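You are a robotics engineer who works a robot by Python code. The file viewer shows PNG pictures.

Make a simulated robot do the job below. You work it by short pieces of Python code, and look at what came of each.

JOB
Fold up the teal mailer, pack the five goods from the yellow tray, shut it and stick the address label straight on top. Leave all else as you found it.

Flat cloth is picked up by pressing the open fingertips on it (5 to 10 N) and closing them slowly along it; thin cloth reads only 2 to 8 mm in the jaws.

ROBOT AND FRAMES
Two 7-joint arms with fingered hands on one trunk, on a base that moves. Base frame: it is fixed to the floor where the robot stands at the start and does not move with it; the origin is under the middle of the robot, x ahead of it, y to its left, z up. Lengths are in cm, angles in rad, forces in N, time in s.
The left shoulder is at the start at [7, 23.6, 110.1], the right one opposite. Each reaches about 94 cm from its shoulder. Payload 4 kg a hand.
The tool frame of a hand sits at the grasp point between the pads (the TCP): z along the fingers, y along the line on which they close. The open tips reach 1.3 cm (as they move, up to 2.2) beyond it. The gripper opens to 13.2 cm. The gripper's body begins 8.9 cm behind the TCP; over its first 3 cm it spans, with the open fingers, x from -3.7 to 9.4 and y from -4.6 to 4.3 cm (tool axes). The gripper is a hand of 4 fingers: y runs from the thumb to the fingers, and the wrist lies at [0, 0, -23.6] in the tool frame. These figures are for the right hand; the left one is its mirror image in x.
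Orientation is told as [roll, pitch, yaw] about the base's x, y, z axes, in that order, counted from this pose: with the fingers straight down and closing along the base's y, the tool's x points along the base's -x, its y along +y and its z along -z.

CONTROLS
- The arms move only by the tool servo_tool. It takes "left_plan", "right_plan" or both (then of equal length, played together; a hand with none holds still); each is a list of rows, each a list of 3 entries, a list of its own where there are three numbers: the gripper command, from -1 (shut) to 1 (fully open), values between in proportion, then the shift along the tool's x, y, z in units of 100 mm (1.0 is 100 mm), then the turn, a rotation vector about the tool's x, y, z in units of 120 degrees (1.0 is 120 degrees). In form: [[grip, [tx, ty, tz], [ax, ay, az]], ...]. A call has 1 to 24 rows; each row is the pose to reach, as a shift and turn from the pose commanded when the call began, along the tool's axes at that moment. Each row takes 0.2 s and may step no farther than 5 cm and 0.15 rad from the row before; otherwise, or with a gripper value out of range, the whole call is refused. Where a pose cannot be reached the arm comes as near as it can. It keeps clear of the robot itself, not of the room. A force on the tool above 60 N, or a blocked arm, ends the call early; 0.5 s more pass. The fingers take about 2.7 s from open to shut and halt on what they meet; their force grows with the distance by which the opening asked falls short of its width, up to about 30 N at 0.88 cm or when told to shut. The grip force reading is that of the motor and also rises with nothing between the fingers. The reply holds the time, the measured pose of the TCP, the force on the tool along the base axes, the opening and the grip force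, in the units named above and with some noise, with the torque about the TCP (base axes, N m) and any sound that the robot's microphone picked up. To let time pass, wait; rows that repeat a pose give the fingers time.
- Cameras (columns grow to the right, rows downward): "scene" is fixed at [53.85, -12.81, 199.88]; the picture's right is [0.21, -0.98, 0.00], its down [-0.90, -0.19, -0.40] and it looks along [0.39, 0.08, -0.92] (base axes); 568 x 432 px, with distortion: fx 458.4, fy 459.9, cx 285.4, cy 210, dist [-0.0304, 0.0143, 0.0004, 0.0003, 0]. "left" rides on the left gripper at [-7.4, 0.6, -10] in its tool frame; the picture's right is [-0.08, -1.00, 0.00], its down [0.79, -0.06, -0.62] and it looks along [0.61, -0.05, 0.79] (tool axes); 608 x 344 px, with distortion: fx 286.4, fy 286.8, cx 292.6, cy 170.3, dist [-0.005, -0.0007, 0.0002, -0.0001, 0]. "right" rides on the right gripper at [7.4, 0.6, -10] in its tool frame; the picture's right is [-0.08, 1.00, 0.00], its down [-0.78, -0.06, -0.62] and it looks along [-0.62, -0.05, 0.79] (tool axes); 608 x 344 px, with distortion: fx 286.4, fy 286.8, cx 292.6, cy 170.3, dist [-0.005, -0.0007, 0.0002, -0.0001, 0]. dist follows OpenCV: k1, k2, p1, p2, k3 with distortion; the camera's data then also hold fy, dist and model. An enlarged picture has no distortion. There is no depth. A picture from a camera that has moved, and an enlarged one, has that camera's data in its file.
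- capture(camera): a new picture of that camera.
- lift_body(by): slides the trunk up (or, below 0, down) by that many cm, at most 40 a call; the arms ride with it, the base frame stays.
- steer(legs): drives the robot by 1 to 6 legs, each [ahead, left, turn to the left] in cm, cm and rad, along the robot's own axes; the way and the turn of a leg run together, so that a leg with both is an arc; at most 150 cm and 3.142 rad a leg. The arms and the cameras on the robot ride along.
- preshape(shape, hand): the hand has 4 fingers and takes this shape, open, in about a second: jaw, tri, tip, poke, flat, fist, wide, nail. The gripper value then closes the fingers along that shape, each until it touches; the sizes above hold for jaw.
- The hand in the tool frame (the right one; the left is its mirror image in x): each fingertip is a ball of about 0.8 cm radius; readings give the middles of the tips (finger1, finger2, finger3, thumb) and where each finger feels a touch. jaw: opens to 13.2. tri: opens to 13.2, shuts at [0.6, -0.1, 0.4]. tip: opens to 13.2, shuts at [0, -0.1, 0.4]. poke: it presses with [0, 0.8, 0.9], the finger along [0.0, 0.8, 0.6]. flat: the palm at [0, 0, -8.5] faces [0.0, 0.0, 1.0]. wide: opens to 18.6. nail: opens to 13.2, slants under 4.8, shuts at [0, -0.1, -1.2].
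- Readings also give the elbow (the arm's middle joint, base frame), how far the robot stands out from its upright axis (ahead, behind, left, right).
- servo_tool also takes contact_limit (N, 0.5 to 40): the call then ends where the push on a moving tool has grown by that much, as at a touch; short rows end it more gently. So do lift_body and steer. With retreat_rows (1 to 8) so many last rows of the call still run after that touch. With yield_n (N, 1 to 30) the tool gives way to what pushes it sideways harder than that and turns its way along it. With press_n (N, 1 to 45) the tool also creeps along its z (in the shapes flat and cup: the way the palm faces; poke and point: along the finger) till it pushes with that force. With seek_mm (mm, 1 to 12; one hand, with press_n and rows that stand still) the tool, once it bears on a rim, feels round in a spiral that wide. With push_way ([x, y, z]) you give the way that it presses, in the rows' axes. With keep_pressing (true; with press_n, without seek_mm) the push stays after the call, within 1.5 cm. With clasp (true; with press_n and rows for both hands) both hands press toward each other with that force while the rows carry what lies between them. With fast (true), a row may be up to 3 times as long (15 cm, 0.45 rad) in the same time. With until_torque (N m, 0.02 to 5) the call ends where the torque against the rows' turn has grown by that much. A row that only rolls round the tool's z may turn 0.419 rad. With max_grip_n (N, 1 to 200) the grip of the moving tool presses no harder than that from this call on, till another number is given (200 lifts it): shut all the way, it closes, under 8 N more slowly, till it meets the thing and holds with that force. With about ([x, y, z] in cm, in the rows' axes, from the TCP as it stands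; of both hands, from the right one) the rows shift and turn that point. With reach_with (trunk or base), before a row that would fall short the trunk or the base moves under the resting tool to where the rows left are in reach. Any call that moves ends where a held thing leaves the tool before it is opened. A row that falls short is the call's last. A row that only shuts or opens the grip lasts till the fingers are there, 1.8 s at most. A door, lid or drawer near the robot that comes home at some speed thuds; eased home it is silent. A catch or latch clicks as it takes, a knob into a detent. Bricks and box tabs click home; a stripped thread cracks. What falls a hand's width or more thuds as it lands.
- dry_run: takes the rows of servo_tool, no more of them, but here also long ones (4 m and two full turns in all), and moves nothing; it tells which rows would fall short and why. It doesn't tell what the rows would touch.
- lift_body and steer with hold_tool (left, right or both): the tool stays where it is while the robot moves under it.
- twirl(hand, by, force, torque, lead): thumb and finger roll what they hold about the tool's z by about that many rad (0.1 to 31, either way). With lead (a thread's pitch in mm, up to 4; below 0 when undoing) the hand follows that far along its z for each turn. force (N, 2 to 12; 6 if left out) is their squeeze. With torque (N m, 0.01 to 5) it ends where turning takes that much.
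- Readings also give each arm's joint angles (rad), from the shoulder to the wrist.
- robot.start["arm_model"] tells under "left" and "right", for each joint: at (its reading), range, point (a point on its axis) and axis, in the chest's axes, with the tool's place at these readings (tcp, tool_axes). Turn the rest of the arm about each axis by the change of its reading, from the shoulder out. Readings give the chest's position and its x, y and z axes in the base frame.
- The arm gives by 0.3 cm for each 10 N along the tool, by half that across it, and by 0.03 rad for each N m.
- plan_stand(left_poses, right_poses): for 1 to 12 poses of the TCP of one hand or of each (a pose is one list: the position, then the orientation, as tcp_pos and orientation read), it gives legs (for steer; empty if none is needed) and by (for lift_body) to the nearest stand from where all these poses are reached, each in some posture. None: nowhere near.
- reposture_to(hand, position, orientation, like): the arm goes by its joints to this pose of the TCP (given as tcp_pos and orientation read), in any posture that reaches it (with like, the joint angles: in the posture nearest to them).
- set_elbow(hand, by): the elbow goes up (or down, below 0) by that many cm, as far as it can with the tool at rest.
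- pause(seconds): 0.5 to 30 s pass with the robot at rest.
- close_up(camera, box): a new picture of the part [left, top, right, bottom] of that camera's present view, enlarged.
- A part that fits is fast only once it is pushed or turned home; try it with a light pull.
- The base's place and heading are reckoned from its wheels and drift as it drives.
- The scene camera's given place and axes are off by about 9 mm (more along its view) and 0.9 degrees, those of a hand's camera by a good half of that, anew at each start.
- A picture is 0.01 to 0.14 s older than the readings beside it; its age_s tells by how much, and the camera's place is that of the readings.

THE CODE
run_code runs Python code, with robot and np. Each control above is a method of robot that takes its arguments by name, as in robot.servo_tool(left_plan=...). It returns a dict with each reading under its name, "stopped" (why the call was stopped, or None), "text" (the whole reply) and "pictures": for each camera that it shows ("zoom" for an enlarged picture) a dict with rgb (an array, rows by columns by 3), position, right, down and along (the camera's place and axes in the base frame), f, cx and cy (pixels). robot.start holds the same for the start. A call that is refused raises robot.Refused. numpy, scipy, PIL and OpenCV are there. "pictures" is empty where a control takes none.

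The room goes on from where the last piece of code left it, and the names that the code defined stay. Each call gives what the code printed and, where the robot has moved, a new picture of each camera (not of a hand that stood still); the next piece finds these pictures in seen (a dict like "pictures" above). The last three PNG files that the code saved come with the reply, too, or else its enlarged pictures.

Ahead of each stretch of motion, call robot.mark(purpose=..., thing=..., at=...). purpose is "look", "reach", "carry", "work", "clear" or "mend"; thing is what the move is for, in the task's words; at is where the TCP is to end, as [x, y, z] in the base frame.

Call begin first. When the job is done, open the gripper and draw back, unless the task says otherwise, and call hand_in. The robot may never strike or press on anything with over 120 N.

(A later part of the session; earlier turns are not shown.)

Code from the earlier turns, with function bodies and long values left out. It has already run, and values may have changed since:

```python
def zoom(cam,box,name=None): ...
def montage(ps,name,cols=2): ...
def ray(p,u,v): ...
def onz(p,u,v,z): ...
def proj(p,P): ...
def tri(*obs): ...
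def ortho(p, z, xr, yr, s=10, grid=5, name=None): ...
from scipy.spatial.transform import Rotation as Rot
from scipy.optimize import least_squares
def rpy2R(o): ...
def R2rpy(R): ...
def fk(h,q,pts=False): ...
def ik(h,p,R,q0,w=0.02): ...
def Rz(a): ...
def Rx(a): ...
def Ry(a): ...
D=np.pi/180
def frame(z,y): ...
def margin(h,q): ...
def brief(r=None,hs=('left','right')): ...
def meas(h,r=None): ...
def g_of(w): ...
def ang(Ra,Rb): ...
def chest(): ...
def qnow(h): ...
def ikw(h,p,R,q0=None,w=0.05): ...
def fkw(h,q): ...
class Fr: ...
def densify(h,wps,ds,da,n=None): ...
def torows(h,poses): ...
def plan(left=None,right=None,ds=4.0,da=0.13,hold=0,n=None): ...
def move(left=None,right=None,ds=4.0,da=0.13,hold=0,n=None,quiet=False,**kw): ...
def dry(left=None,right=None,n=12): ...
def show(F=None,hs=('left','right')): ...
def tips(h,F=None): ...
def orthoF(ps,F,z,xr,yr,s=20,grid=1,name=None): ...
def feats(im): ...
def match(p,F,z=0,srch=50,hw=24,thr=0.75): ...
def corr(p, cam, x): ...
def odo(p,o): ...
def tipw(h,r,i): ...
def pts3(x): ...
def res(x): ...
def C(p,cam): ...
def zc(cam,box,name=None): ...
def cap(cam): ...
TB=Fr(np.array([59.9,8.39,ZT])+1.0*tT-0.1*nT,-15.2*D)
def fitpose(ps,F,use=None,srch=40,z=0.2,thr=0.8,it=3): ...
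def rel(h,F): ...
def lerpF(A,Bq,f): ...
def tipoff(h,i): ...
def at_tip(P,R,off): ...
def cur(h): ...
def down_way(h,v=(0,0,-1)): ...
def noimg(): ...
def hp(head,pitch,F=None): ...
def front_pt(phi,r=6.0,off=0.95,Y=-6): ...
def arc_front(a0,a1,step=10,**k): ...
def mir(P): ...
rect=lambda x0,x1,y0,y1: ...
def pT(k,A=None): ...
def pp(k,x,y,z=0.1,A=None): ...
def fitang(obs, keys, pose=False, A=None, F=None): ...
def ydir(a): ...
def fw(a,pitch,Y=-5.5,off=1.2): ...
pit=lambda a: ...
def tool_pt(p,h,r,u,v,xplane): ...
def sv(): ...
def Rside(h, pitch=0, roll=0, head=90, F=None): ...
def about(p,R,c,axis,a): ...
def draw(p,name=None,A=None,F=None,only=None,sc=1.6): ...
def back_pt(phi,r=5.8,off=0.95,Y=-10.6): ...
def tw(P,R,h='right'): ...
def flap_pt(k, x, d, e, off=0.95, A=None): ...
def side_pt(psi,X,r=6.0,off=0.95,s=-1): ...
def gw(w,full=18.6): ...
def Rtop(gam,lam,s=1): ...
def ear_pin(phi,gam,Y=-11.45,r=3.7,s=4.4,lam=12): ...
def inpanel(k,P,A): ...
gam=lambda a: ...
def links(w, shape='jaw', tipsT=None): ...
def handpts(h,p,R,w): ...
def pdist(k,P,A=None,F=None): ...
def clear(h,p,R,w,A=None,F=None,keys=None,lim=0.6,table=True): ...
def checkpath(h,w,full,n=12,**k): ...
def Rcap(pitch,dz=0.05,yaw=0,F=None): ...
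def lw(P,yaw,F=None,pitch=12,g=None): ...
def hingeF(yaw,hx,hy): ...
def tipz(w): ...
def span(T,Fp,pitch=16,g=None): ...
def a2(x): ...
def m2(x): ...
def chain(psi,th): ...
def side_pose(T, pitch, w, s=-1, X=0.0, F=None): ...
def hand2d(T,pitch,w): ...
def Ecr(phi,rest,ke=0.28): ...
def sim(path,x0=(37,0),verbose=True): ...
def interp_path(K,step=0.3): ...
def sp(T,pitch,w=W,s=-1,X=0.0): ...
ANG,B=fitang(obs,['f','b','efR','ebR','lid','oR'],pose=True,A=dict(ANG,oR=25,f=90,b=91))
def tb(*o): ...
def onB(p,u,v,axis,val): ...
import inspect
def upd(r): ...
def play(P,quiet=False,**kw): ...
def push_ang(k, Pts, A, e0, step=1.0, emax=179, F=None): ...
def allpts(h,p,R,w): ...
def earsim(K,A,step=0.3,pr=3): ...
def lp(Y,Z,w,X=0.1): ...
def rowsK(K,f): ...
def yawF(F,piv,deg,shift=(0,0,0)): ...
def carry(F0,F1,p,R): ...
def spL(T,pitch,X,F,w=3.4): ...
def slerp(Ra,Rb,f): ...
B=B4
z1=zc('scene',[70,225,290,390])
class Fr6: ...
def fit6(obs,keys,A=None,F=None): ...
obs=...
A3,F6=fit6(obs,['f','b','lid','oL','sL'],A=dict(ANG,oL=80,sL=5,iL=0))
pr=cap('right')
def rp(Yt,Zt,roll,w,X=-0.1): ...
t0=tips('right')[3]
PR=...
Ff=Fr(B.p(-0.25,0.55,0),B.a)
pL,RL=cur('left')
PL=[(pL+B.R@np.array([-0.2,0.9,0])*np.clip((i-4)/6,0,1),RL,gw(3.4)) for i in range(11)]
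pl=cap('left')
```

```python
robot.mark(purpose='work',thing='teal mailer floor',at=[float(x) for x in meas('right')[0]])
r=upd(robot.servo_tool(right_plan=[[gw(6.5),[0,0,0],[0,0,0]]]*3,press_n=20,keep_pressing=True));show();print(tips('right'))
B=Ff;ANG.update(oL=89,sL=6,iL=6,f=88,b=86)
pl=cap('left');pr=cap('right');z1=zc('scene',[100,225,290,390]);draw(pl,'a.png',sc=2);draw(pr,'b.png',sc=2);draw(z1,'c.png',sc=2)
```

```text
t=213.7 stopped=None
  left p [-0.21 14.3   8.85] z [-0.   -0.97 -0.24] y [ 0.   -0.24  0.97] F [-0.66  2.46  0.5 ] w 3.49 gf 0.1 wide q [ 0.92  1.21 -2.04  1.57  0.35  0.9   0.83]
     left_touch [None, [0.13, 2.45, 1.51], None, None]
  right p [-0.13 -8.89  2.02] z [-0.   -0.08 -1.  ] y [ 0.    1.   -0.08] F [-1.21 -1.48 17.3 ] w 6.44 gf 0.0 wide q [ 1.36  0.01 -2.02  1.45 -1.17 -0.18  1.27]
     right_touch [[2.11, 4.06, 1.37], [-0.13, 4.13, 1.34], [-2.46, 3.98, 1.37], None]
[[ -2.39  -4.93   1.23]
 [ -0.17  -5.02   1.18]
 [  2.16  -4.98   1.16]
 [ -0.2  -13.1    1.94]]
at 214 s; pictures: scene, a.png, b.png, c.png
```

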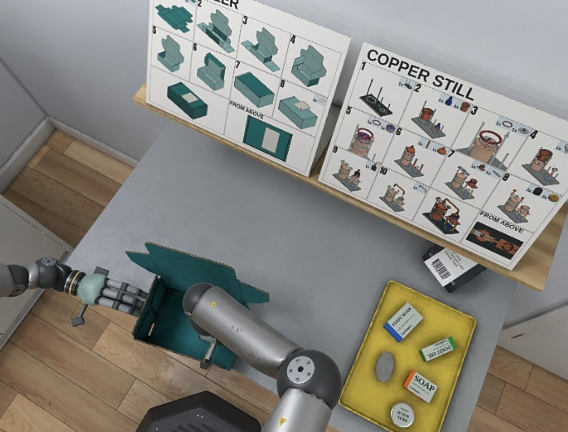

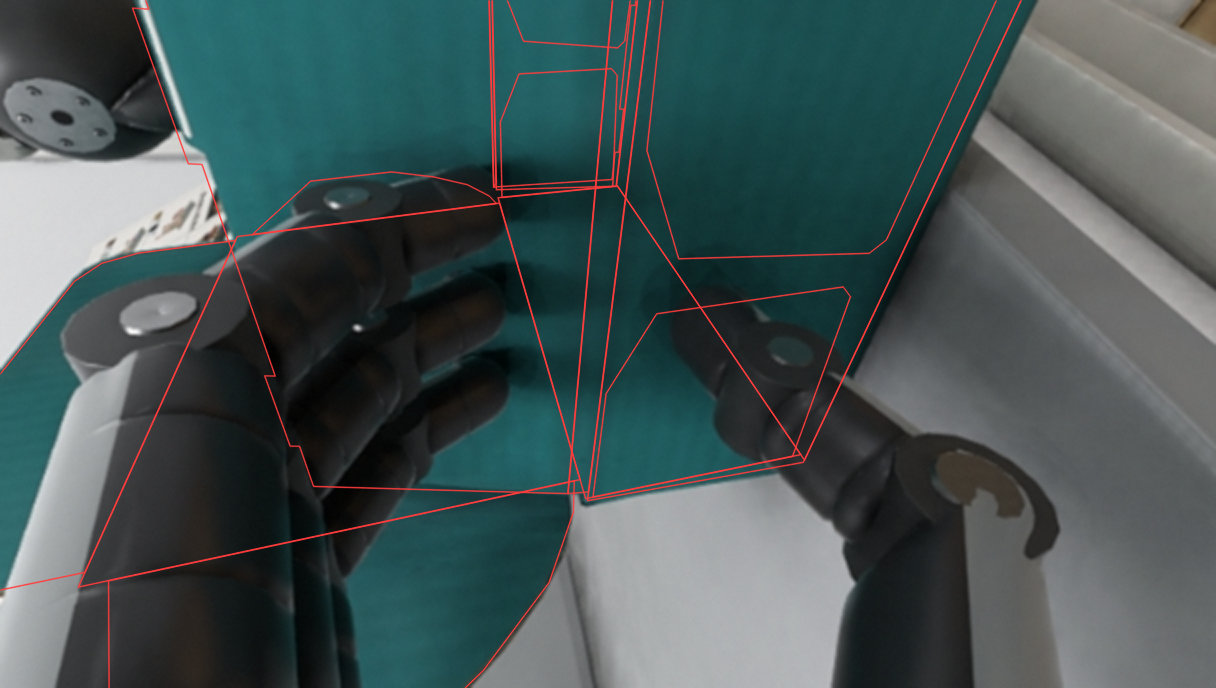

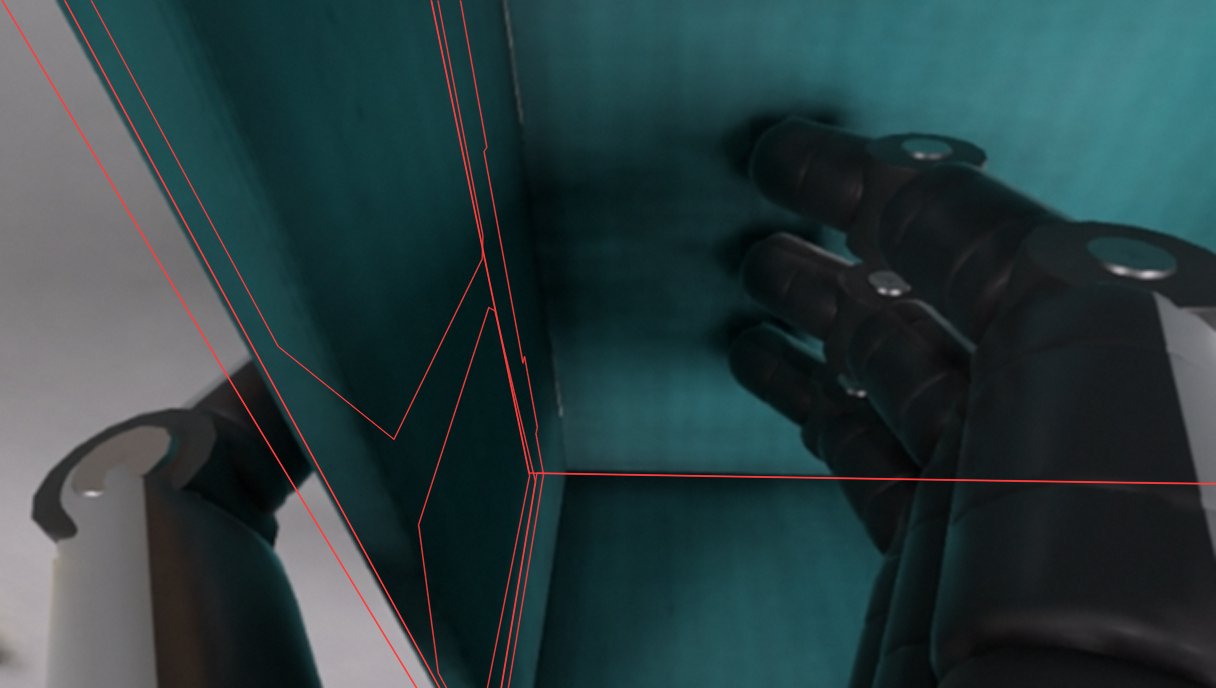

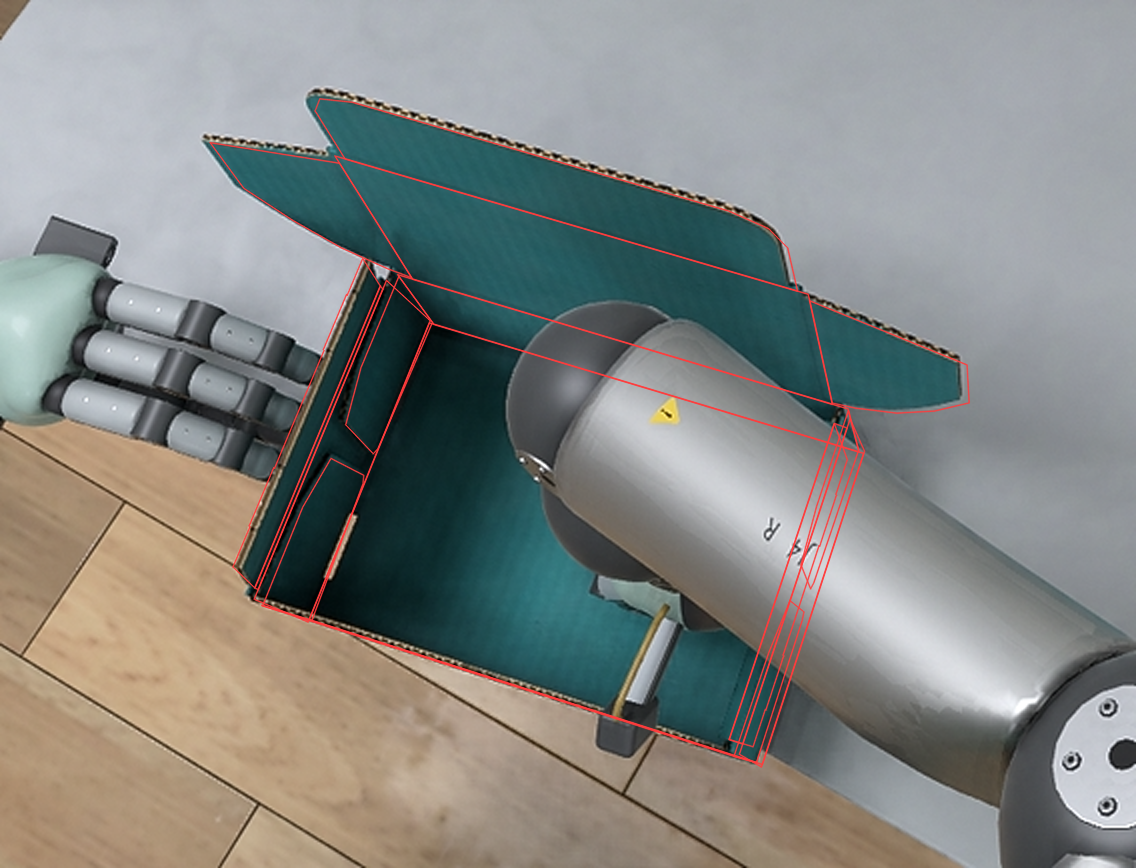

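```python
B=Fr(B.p(0.05,0.33,0),B.a)
KS2=[((1.3,6),14),((1.1,5.8),30),((1.1,5.6),43),((0.95,5.3),55),((0.9,5),66),((0.9,4.4),80),((0.9,3.8),90)]
WL=[spL(T,pt,0,B) for T,pt in KS2]
robot.mark(purpose='work',thing='teal mailer left inner wall',at=[float(x) for x in WL[-1][0]])
r=move(left=WL,n=16);show();print(tips('left'))
pl=cap('left');A3=dict(ANG,oL=90,sL=72,iL=72);draw(pl,'a.png',A3,sc=2);z1=zc('scene',[100,225,290,390]);draw(z1,'b.png',A3,sc=2)
```

```text
t=217.4 stopped=None
  left p [0.03 9.97 4.51] z [ 0.  0. -1.] y [ 0. -1. -0.] F [0.54 4.14 4.7 ] w 3.6 gf 0.1 wide q [ 1.48  0.7  -2.13  1.98 -1.02 -0.3   1.42]
     left_touch [[-2.3, 1.87, 0.94], [-0.04, 1.87, 0.87], [2.32, 1.93, 0.84], [-0.02, -1.99, 0.33]]
  right p [-0.08 -9.76  2.06] z [-0.   -0.08 -1.  ] y [ 0.    1.   -0.08] F [-1.6  -4.81 21.6 ] w 6.49 gf 0.1 wide q [ 1.36  0.01 -2.02  1.45 -1.17 -0.18  1.26]
     right_touch [[2.24, 4.2, 1.56], [-0.04, 4.23, 1.36], [-2.29, 4.23, 1.51], None]
[[-2.25  7.49  3.97]
 [ 0.06  7.5   4.  ]
 [ 2.33  7.49  4.02]
 [ 0.03 12.74  4.12]]
at 217 s; pictures: scene, left, a.png, b.png
```

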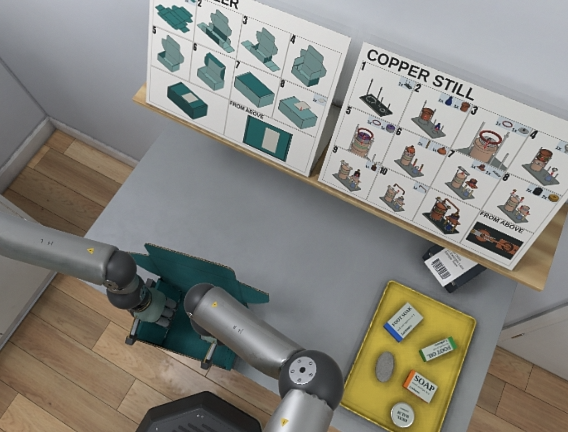

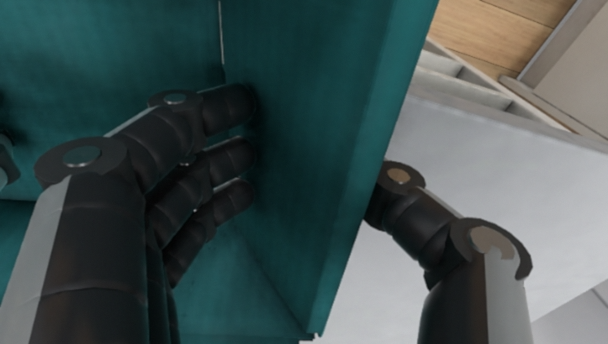

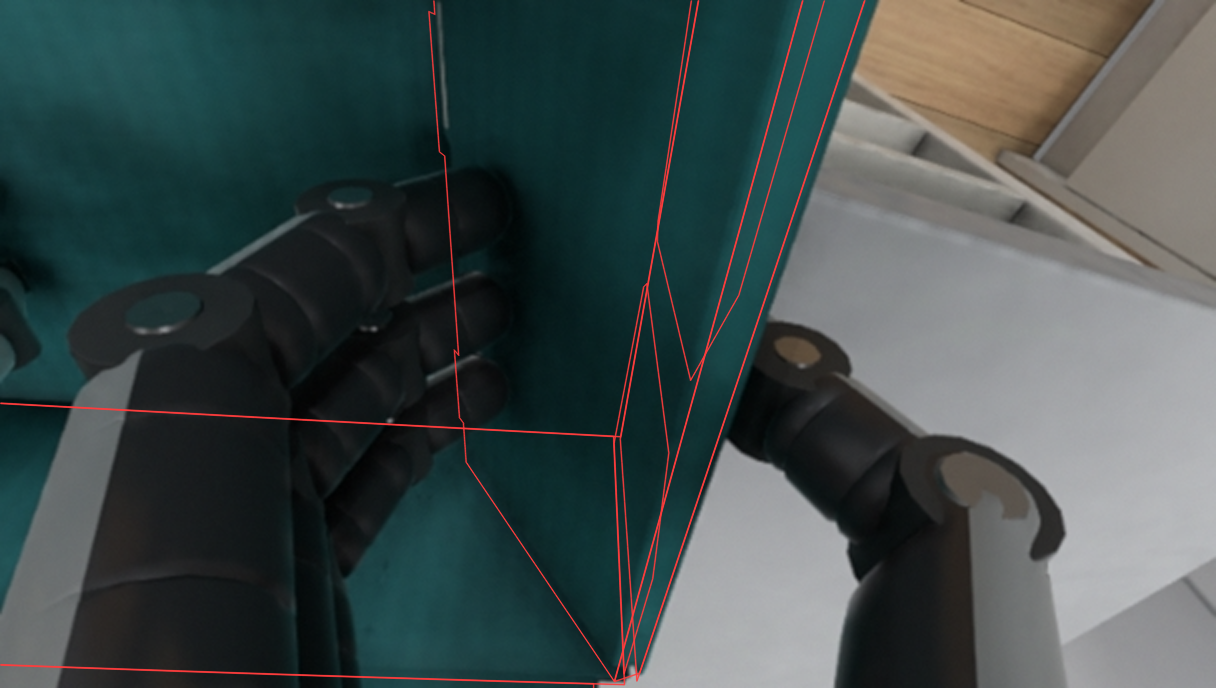

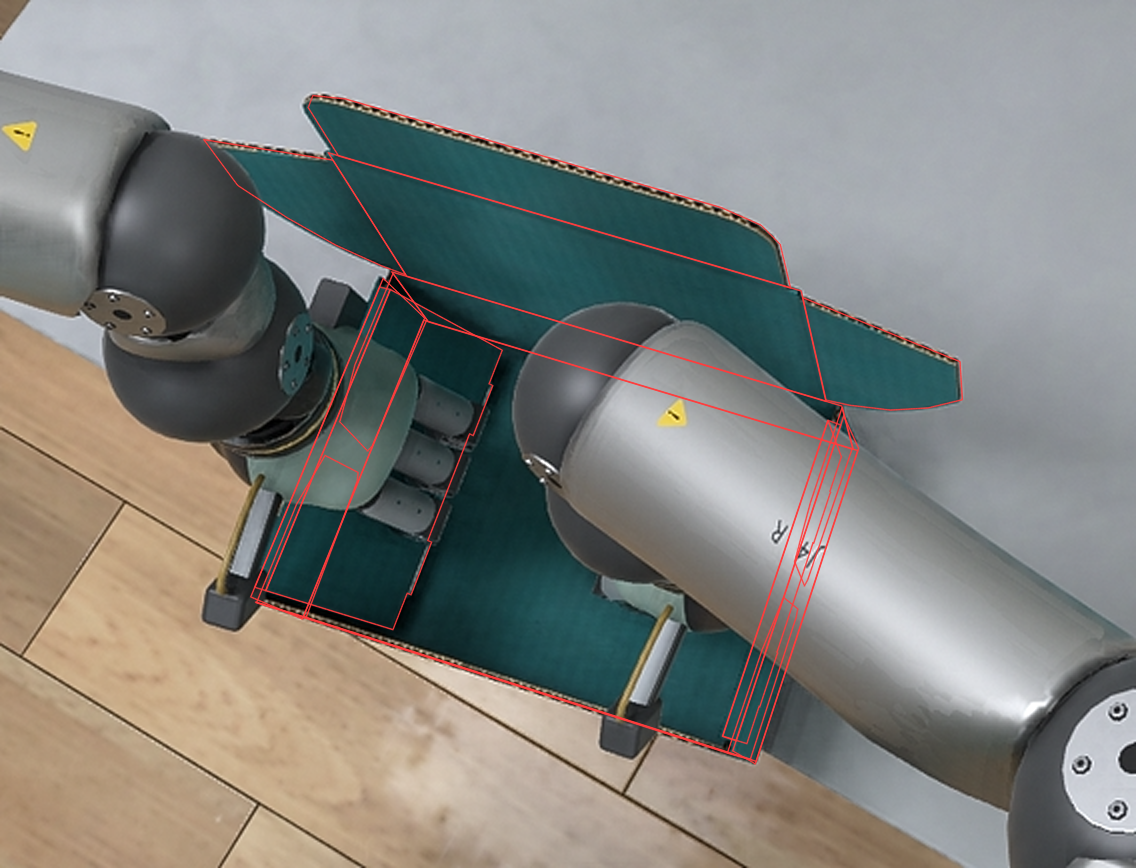

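```python
pL,RL=spL((0.9,3.8),90,0,B)[:2];p1=B.p(0,11.2,4.2)
PL=[(pL+(p1-pL)*f,RL,g) for f,g in [(0.3,gw(2.5)),(0.6,gw(1.6)),(0.85,gw(0.8)),(1,-1),(1,-1),(1,-1),(1,-1),(1,-1)]]
robot.mark(purpose='work',thing='teal mailer left inner wall',at=[float(x) for x in p1])
r=play({'left':PL},max_grip_n=40);show();print(tips('left'))
z1=zc('left',[270,0,400,80],'a.png');z2=zc('left',[260,290,360,344],'b.png')
```

```text
t=219.6 stopped=None
  left p [-0.04 11.43  4.24] z [ 0. -0. -1.] y [-0. -1.  0.] F [0.27 5.13 0.7 ] w 1.59 gf 29.7 wide q [ 1.47  0.74 -2.14  1.98 -1.   -0.31  1.37]
     left_touch [[-2.22, 0.42, 0.18], [0.0, 0.38, 0.29], [2.32, 0.4, 0.14], [0.0, -0.58, 0.08]]
  right p [ 0.09 -9.72  2.1 ] z [ 0.   -0.08 -1.  ] y [-0.    1.   -0.08] F [-2.45 -2.46 19.3 ] w 6.55 gf 0.0 wide q [ 1.36  0.01 -2.02  1.46 -1.17 -0.18  1.26]
     right_touch [[2.39, 4.24, 1.43], [0.15, 4.13, 1.4], [-2.32, 4.38, 1.37], None]
[[-2.3  10.53  3.95]
 [-0.04 10.57  3.94]
 [ 2.28 10.45  4.  ]
 [-0.02 12.66  4.19]]
at 220 s; pictures: scene, left, a.png, b.png
```

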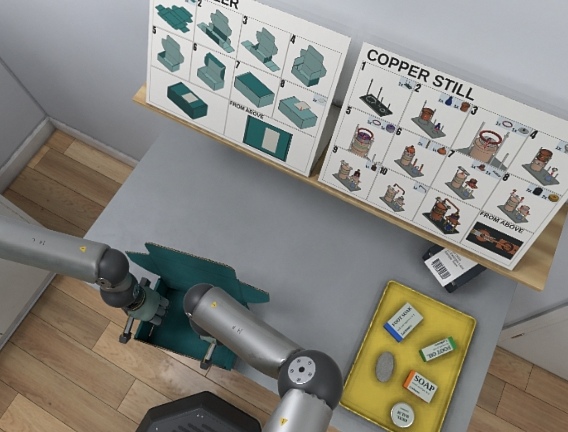

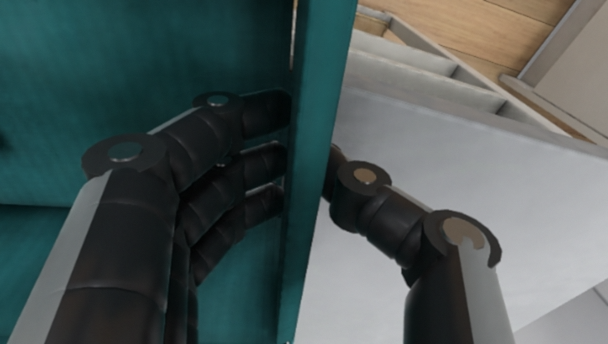

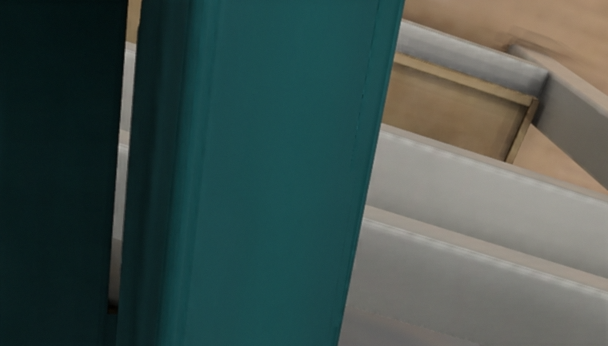

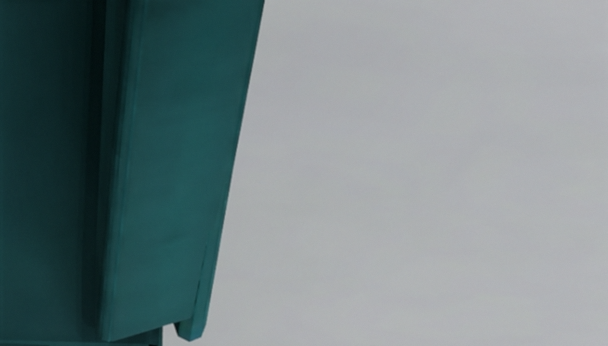

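```python
Rv=B.R@np.c_[[-1,0,0],[0,1,0],[0,0,-1]]
pR,RR=cur('right');pr1=B.p(0.0,-11.3,4.3)
PR=[(B.p(0.05,-9.9,3.2),slerp(RR,Rv,0.3),gw(5.6)),(B.p(0,-10.3,4.1),slerp(RR,Rv,0.7),gw(4.4)),(B.p(0,-10.7,4.3),Rv,gw(3.3)),(B.p(0,-11.1,4.3),Rv,gw(2.2)),(pr1,Rv,gw(1.0))]+[(pr1,Rv,-1)]*7
pL,RL=cur('left');pl1=B.p(0,11.35,3.6)
PL=[(pL,RL,-1)]*3+[(pL+(pl1-pL)*f,RL@Rot.from_rotvec([0.3*f,0,0]).as_matrix(),-1) for f in np.linspace(0,1,8)[1:]]
PL+=[PL[-1]]*2
print((B.R.T@PL[-1][1])[:,2])
robot.mark(purpose='work',thing='teal mailer left inner wall',at=[float(x) for x in pl1])
r=play({'left':PL,'right':PR},max_grip_n=40);show()
z1=zc('left',[270,0,400,80],'a.png');z2=zc('left',[260,290,360,344],'b.png')
```

```text
[ 0.    0.29 -0.96]
  [left off target by 0.52 cm 0.009 rad]
t=222.2 stopped=None
  left p [ 0.04 11.07  4.04] z [ 0.01  0.29 -0.96] y [-0.   -0.96 -0.29] F [-0.44  0.57 11.5 ] w 1.5 gf 30.2 wide q [ 1.46  0.44 -2.14  1.84 -1.29 -0.26  1.63]
     left_touch [[-2.3, 0.28, 0.35], [-0.13, 0.37, 0.41], [2.34, 0.41, 0.29], [0.01, -0.74, -0.02]]
  right p [ -0.18 -11.5    4.  ] z [-0.  0. -1.] y [-0.  1.  0.] F [ 0.16 -0.89  0.2 ] w 0.54 gf 29.6 wide q [ 1.4   0.15 -1.99  1.59 -1.13 -0.18  1.23]
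     right_touch [[2.33, 0.27, 0.45], [0.02, 0.21, 0.55], [-2.32, 0.23, 0.48], [0.0, -0.7, 0.23]]
at 222 s; pictures: scene, right, left, a.png, b.png
```

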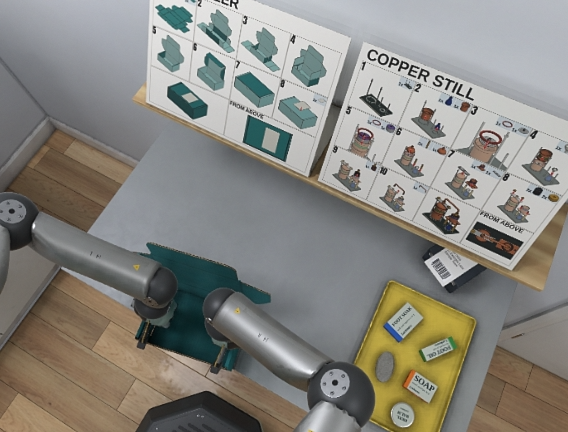

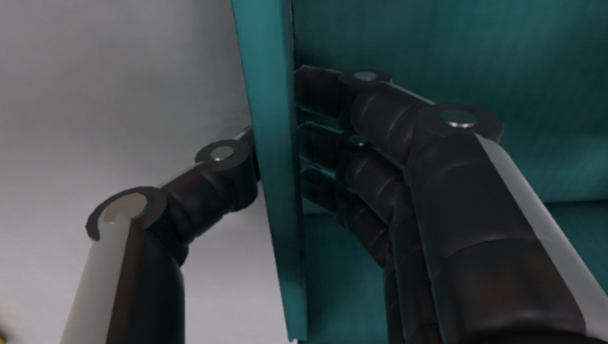

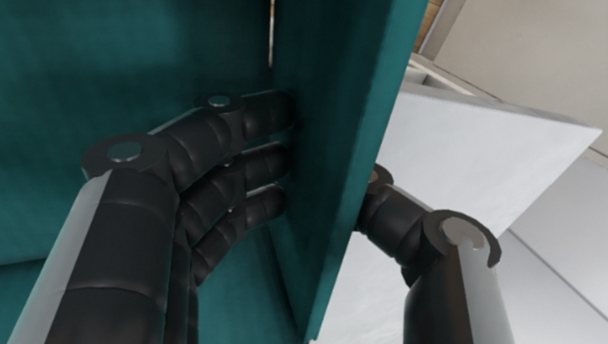

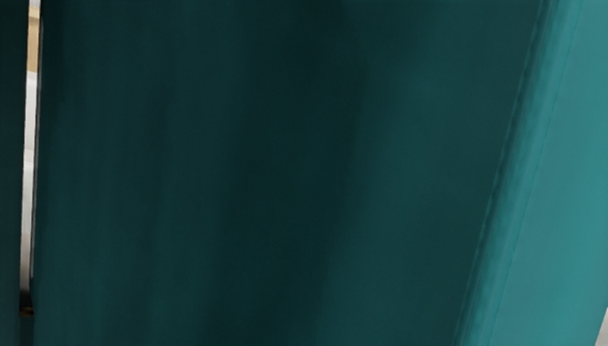

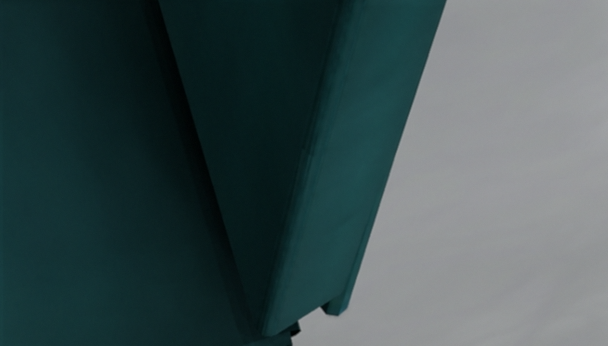

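```python
print(TB.inv(B.o),(B.a-TB.a)/D)
Bt=Fr(TB.p(12,-3,0),TB.a)
def lerpFr(F0,F1,f): return Fr(F0.o+(F1.o-F0.o)*f,F0.a+(F1.a-F0.a)*f)
pL,RL=cur('left');pR,RR=cur('right');print(B.inv(pL),B.inv(pR))
fs=[0.02,0.1,0.24,0.41,0.59,0.76,0.9,0.98,1,1,1,1,1]
dzL=[0.5,0.8,0.8,0.8,0.8,0.8,0.8,0.6,0.2,-0.2,-0.55,-0.7,-0.7];dzR=[0.2,0.35,0.35,0.35,0.35,0.35,0.35,0.2,0,-0.1,-0.1,-0.1,-0.1]
PL=[carry(B,lerpFr(B,Bt,f),pL+[0,0,d],RL)+(-1,) for f,d in zip(fs,dzL)]
PR=[carry(B,lerpFr(B,Bt,f),pR+[0,0,d],RR)+(-1,) for f,d in zip(fs,dzR)]
print(robot.dry_run(left_plan=torows('left',PL),right_plan=torows('right',PR))['text'])
```

```text
[4.55 7.63 0.  ] 11.530452689245987
[ 0.04 11.11  3.71] [ -0.18 -11.5    4.  ]
every row is in reach
left fingertips at the last pose, as now bent (base frame): [[71.4, 14.0, 82.4], [73.7, 13.4, 82.4], [75.9, 12.8, 82.4], [74.2, 15.4, 83.0]]
right fingertips at the last pose, as now bent (base frame): [[65.7, -6.4, 83.5], [67.9, -7.0, 83.5], [70.1, -7.7, 83.5], [67.4, -9.0, 83.7]]
at 222 s; pictures: scene
```

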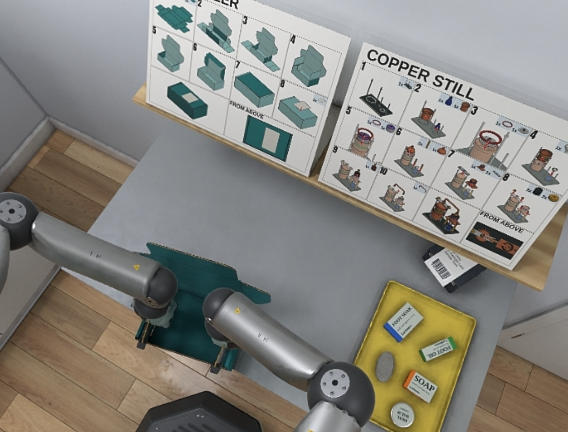

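```python
robot.mark(purpose='carry',thing='teal mailer',at=[float(x) for x in PL[-1][0]])
r=play({'left':PL,'right':PR});B=Bt;show()
ANG.update(oL=90,sL=60,iL=120,efL=90,ebL=90)
z1=zc('left',[240,0,320,100],'a.png');z2=zc('left',[260,290,360,344],'b.png');z3=zc('scene',[130,215,330,390]);draw(z3,'c.png',sc=2)
```

```text
[left off target by 0.92 cm 0.004 rad]
t=225.0 stopped=None
  left p [ 0.07 11.02  3.93] z [ 0.    0.29 -0.96] y [-0.   -0.96 -0.29] F [-6.16  1.33 28.5 ] w 1.46 gf 30.1 wide q [ 1.45  0.09 -2.12  1.38 -1.29 -0.1   1.33]
     left_touch [[-2.31, 0.2, 0.38], [-0.01, 0.24, 0.31], [2.33, 0.22, 0.3], [-0.05, -0.85, 0.01]]
  right p [ -0.13 -11.47   3.91] z [-0.  0. -1.] y [0. 1. 0.] F [ 1.39  2.14 -0.5 ] w 0.54 gf 30.0 wide q [ 1.42  0.39 -2.    1.57 -1.08 -0.13  1.18]
     right_touch [[2.32, 0.28, 0.59], [0.02, 0.22, 0.52], [-2.33, 0.19, 0.51], [-0.01, -0.69, 0.35]]
at 225 s; pictures: scene, right, left, a.png, b.png, c.png
```

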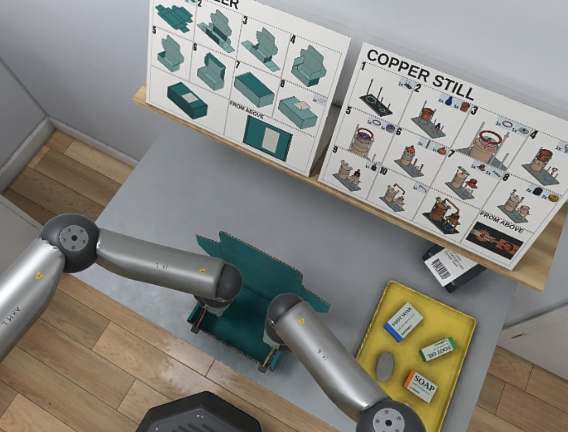

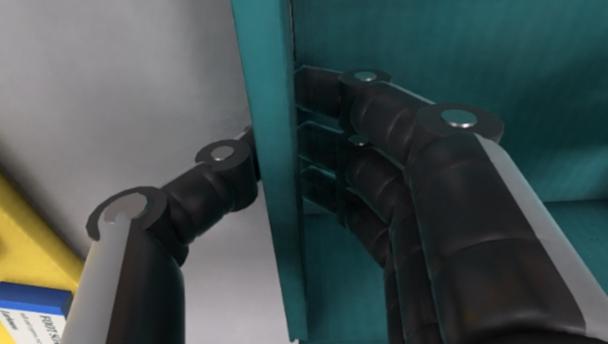

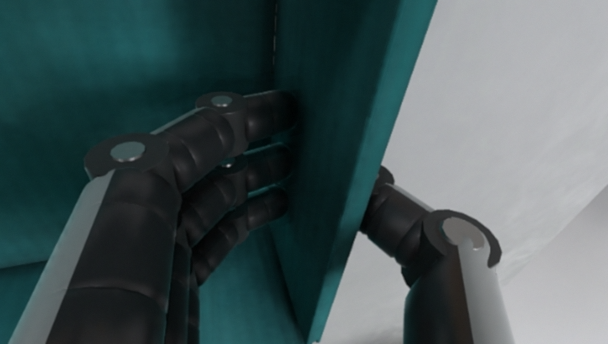

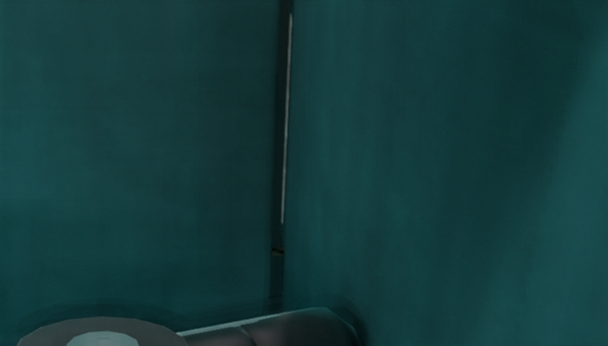

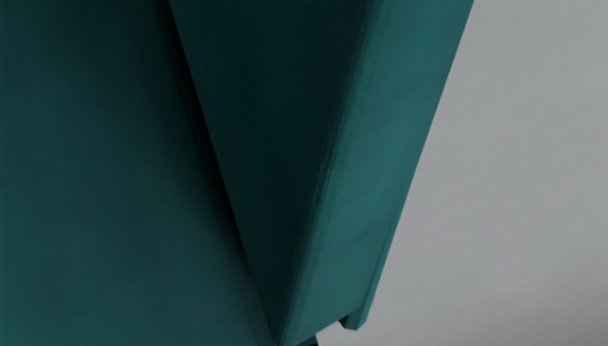

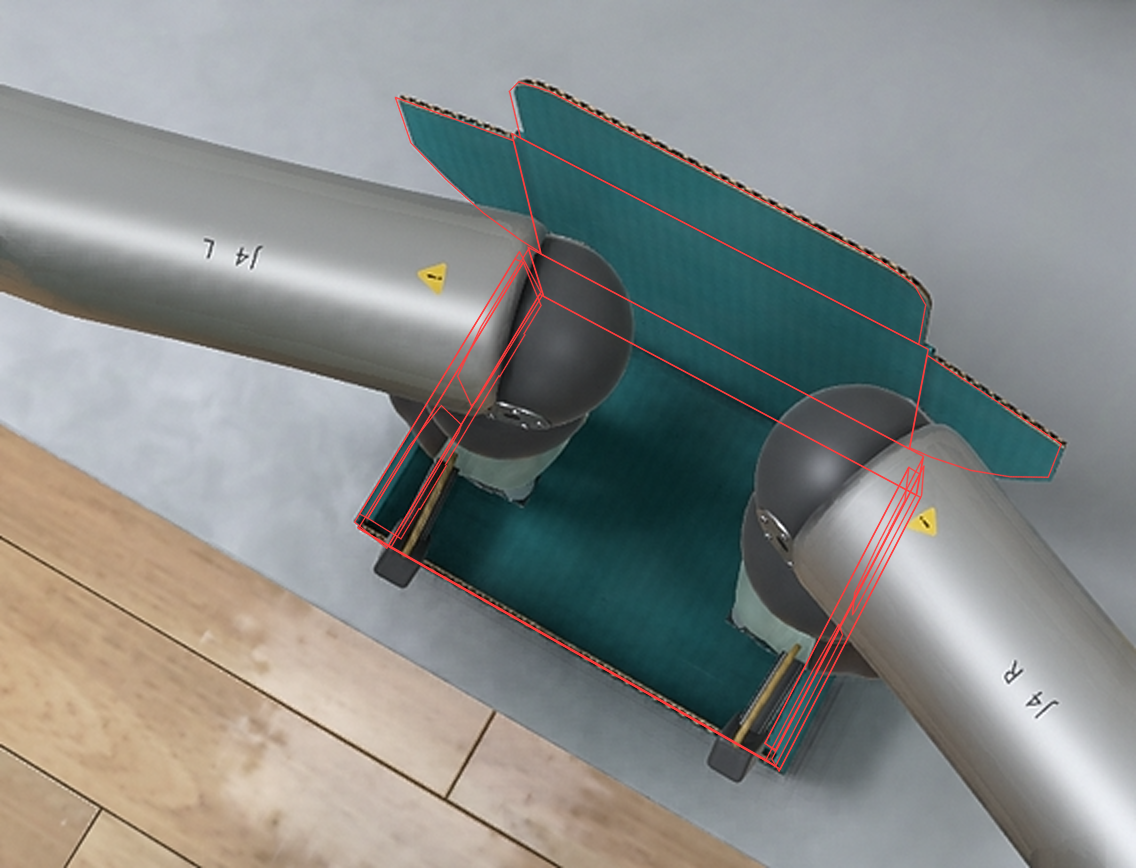

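```python
pL,RL=cur('left');print(B.inv(pL))
p1=B.p(0,11.2,3.9)
PL=[(pL,RL,gw(2.0)),(pL+(p1-pL)*0.4,RL,gw(3.0)),(p1,RL@Rot.from_rotvec([-0.08,0,0]).as_matrix(),gw(3.0))]
robot.mark(purpose='clear',thing='teal mailer left inner wall',at=[float(x) for x in p1])
r=play({'left':PL});show();print(tips('left'))
z1=zc('left',[240,0,360,100],'a.png');z2=zc('left',[260,280,380,344],'b.png')
```

```text
[ 0.16 11.12  3.12]
t=227.6 stopped=None
  left p [-0.11 11.31  3.67] z [ 0.    0.21 -0.98] y [-0.   -0.98 -0.21] F [ 0.27 -0.24 -0.3 ] w 3.1 gf 0.2 wide q [ 1.45  0.18 -2.09  1.46 -1.23 -0.12  1.31]
  right p [ -0.09 -11.44   3.9 ] z [-0.01  0.   -1.  ] y [-0.  1.  0.] F [0.69 0.5  1.2 ] w 0.54 gf 30.0 wide q [ 1.42  0.4  -2.    1.58 -1.09 -0.14  1.19]
     right_touch [[2.31, 0.3, 0.52], [-0.03, 0.18, 0.44], [-2.3, 0.18, 0.46], [0.04, -0.68, 0.35]]
[[-2.49  9.21  2.68]
 [-0.08  9.25  2.8 ]
 [ 2.22  9.27  2.73]
 [-0.19 13.74  3.84]]
at 228 s; pictures: scene, left, a.png, b.png
```

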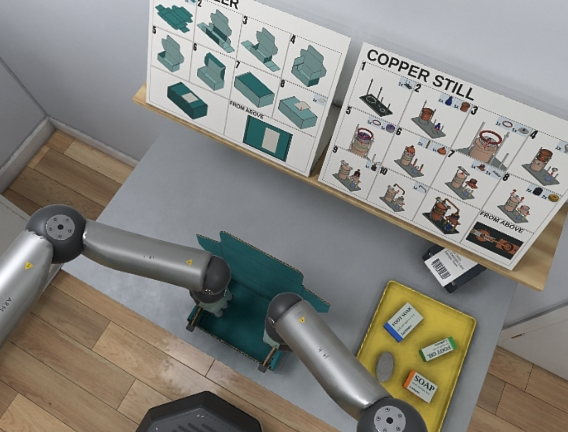

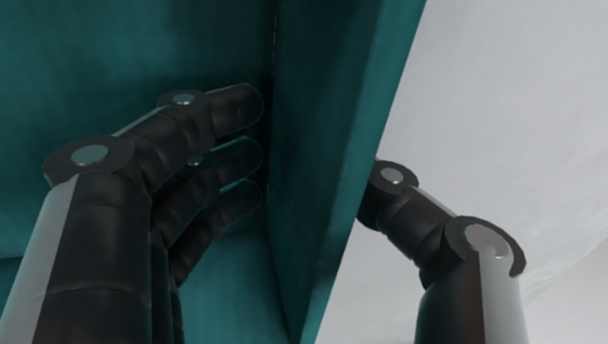

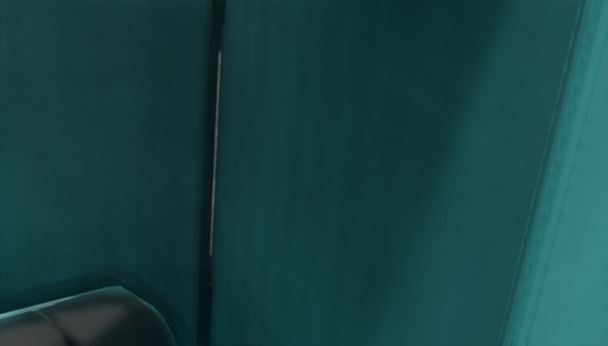

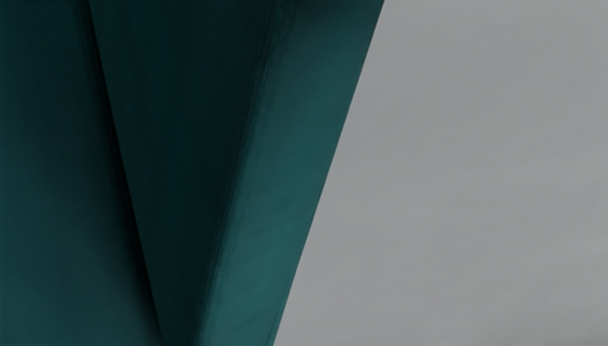

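```python
pa=cap('left')
RLv=B.R@np.c_[[1,0,0],[0,-1,0],[0,0,-1]]
pL,RL=cur('left');g=gw(3.0)
PL=[(B.p(0,11.3,5.5),slerp(RL,RLv,0.35),g),(B.p(0,11.4,8.2),slerp(RL,RLv,0.75),g),(B.p(0,12.0,10.0),RLv,g),(B.p(0,13.45,10.2),RLv,g)]
robot.mark(purpose='reach',thing='teal mailer left wall top',at=[float(x) for x in PL[-1][0]])
r=play({'left':PL});show();print(tips('left'))
pl=cap('left');draw(pl,'a.png',sc=2);draw(pa,'b.png',sc=2)
```

```text
t=229.0 stopped=None
  left p [ 0.04 13.44 10.28] z [ 0.  0. -1.] y [-0. -1. -0.] F [ 0.42 -0.4  -0.1 ] w 3.12 gf 0.1 wide q [ 1.58  0.47 -2.01  1.74 -1.14 -0.07  1.25]
  right p [ -0.08 -11.48   3.9 ] z [-0.01  0.   -1.  ] y [-0.  1.  0.] F [ 0.12 -0.07  0.9 ] w 0.54 gf 30.4 wide q [ 1.43  0.4  -2.    1.59 -1.09 -0.13  1.19]
     right_touch [[2.33, 0.19, 0.48], [-0.03, 0.3, 0.46], [-2.28, 0.22, 0.52], [-0.04, -0.77, 0.36]]
[[-2.2  11.19  9.8 ]
 [ 0.08 11.24  9.86]
 [ 2.28 11.14  9.76]
 [-0.03 15.85  9.94]]
at 229 s; pictures: scene, left, a.png, b.png
```

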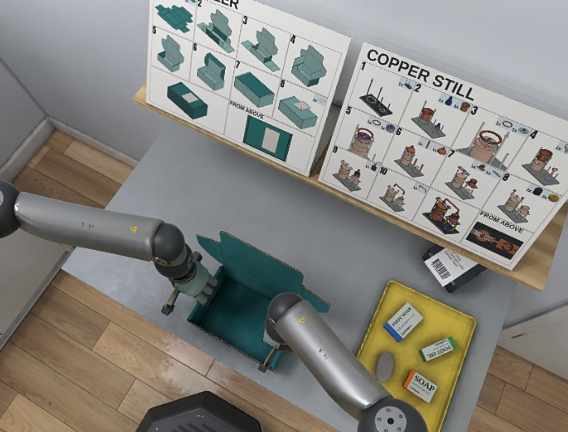

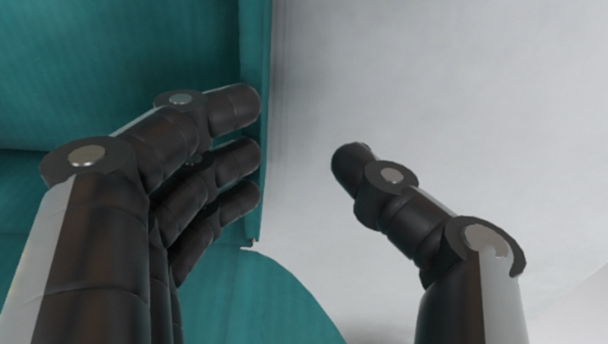

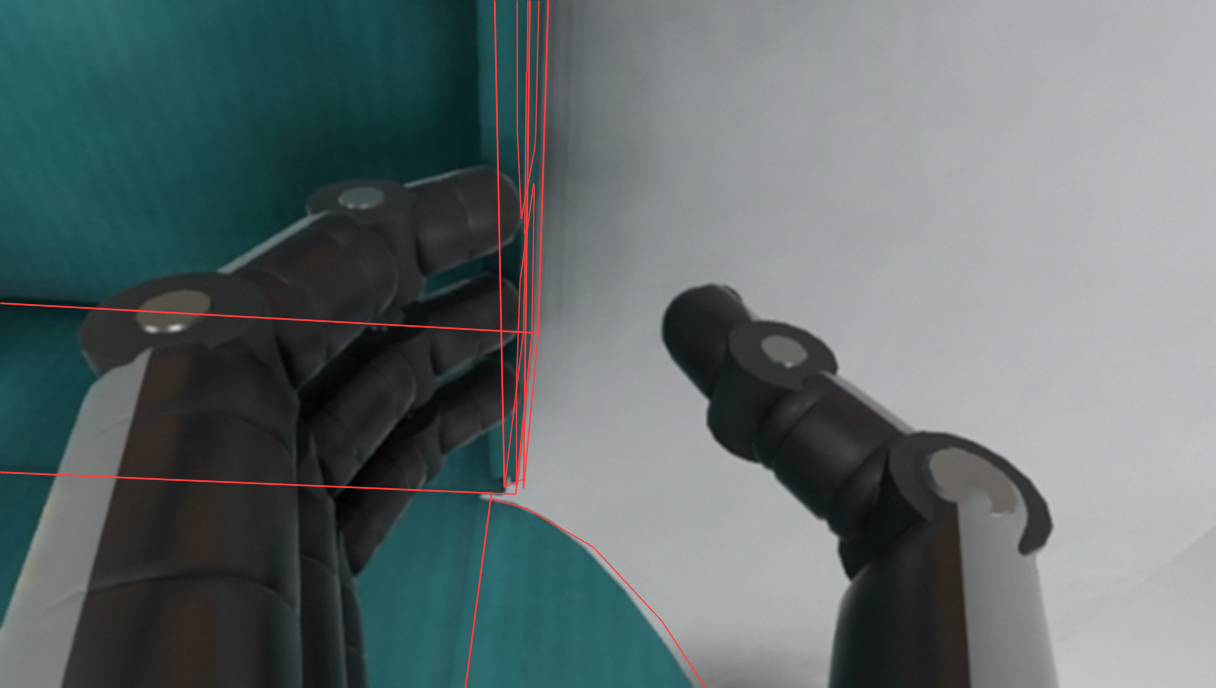

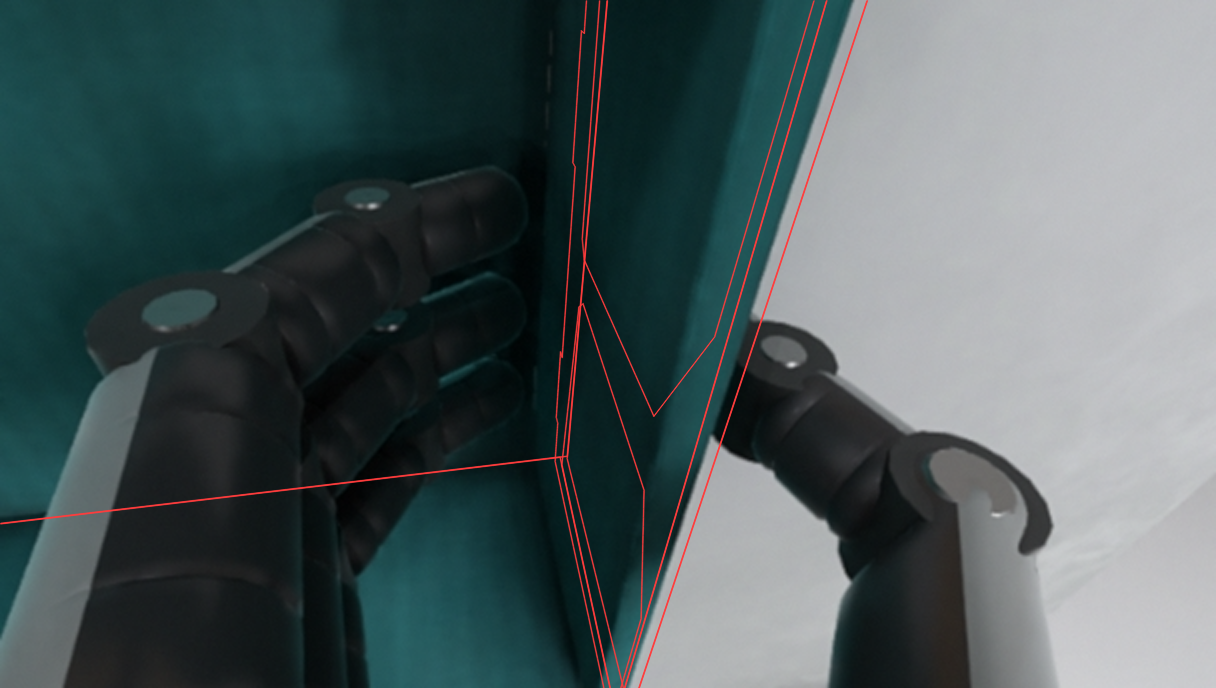

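```python
p1=B.p(0,13.33,9.3)
robot.mark(purpose='work',thing='teal mailer left wall top',at=[float(x) for x in p1])
PL=[(B.p(0,13.33,z),RLv,g) for z in (9.8,9.45,9.1,8.8,8.6,8.6)]
r=play({'left':PL},contact_limit=28,quiet=True);show();print(tips('left'))
z2=zc('left',[200,0,320,100],'b.png');z1=zc('left',[220,210,300,270],'a.png')
```

```text
>> heard: click, click
t=230.7 stopped=None
  left p [-0.07 12.97  9.33] z [-0.   -0.02 -1.  ] y [-0.   -1.    0.02] F [-5.13  1.72 24.4 ] w 3.12 gf 0.1 wide q [ 1.56  0.48 -2.01  1.72 -1.11 -0.06  1.22]
     left_touch [[-2.3, 2.11, 1.33], [-0.04, 2.0, 1.22], [2.35, 1.99, 1.36], None]
  right p [ -0.12 -11.47   3.9 ] z [-0.01  0.   -1.  ] y [-0.  1.  0.] F [2.1  0.67 0.8 ] w 0.54 gf 29.8 wide q [ 1.43  0.4  -2.    1.58 -1.09 -0.13  1.19]
     right_touch [[2.3, 0.24, 0.51], [-0.02, 0.17, 0.53], [-2.28, 0.24, 0.47], [-0.03, -0.68, 0.27]]
[[-2.48 10.79  9.02]
 [-0.04 10.83  8.96]
 [ 2.24 10.95  8.98]
 [-0.14 15.37  8.93]]
at 231 s; pictures: scene, left, b.png, a.png
```

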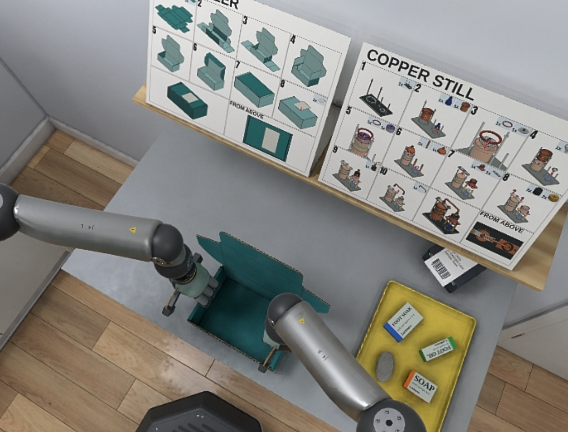

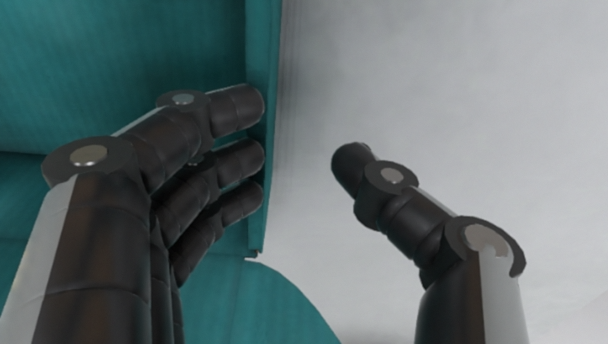

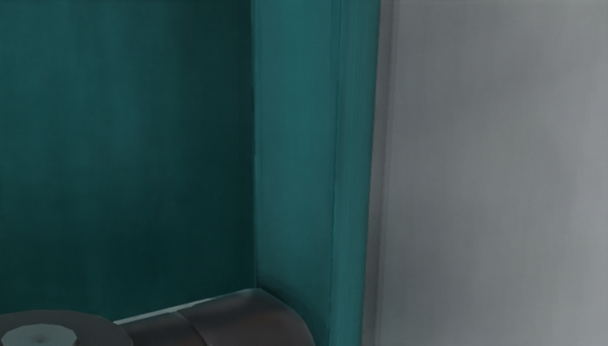

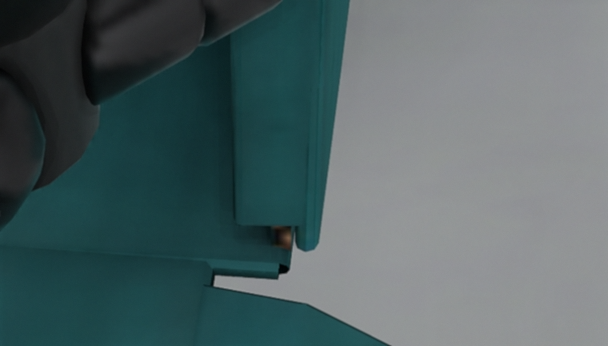

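```python
ANG.update(sL=85,iL=95,sR=85,iR=95)
zt=zc('scene',[345,285,475,432],'a.png');zl=zc('scene',[405,230,500,305],'b.png');zs=zc('scene',[140,0,360,180],'c.png')
print(zt['rgb'].shape,TB.inv(zt['position']))
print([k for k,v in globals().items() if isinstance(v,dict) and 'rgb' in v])
```

```text
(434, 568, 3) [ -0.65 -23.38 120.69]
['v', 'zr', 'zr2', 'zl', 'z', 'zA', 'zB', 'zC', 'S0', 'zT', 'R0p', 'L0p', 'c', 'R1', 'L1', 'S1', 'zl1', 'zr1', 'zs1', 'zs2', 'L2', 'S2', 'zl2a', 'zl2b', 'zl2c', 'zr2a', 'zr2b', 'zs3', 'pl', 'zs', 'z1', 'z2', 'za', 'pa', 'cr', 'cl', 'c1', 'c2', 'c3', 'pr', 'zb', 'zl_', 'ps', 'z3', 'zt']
at 231 s; pictures: a.png, b.png, c.png
```

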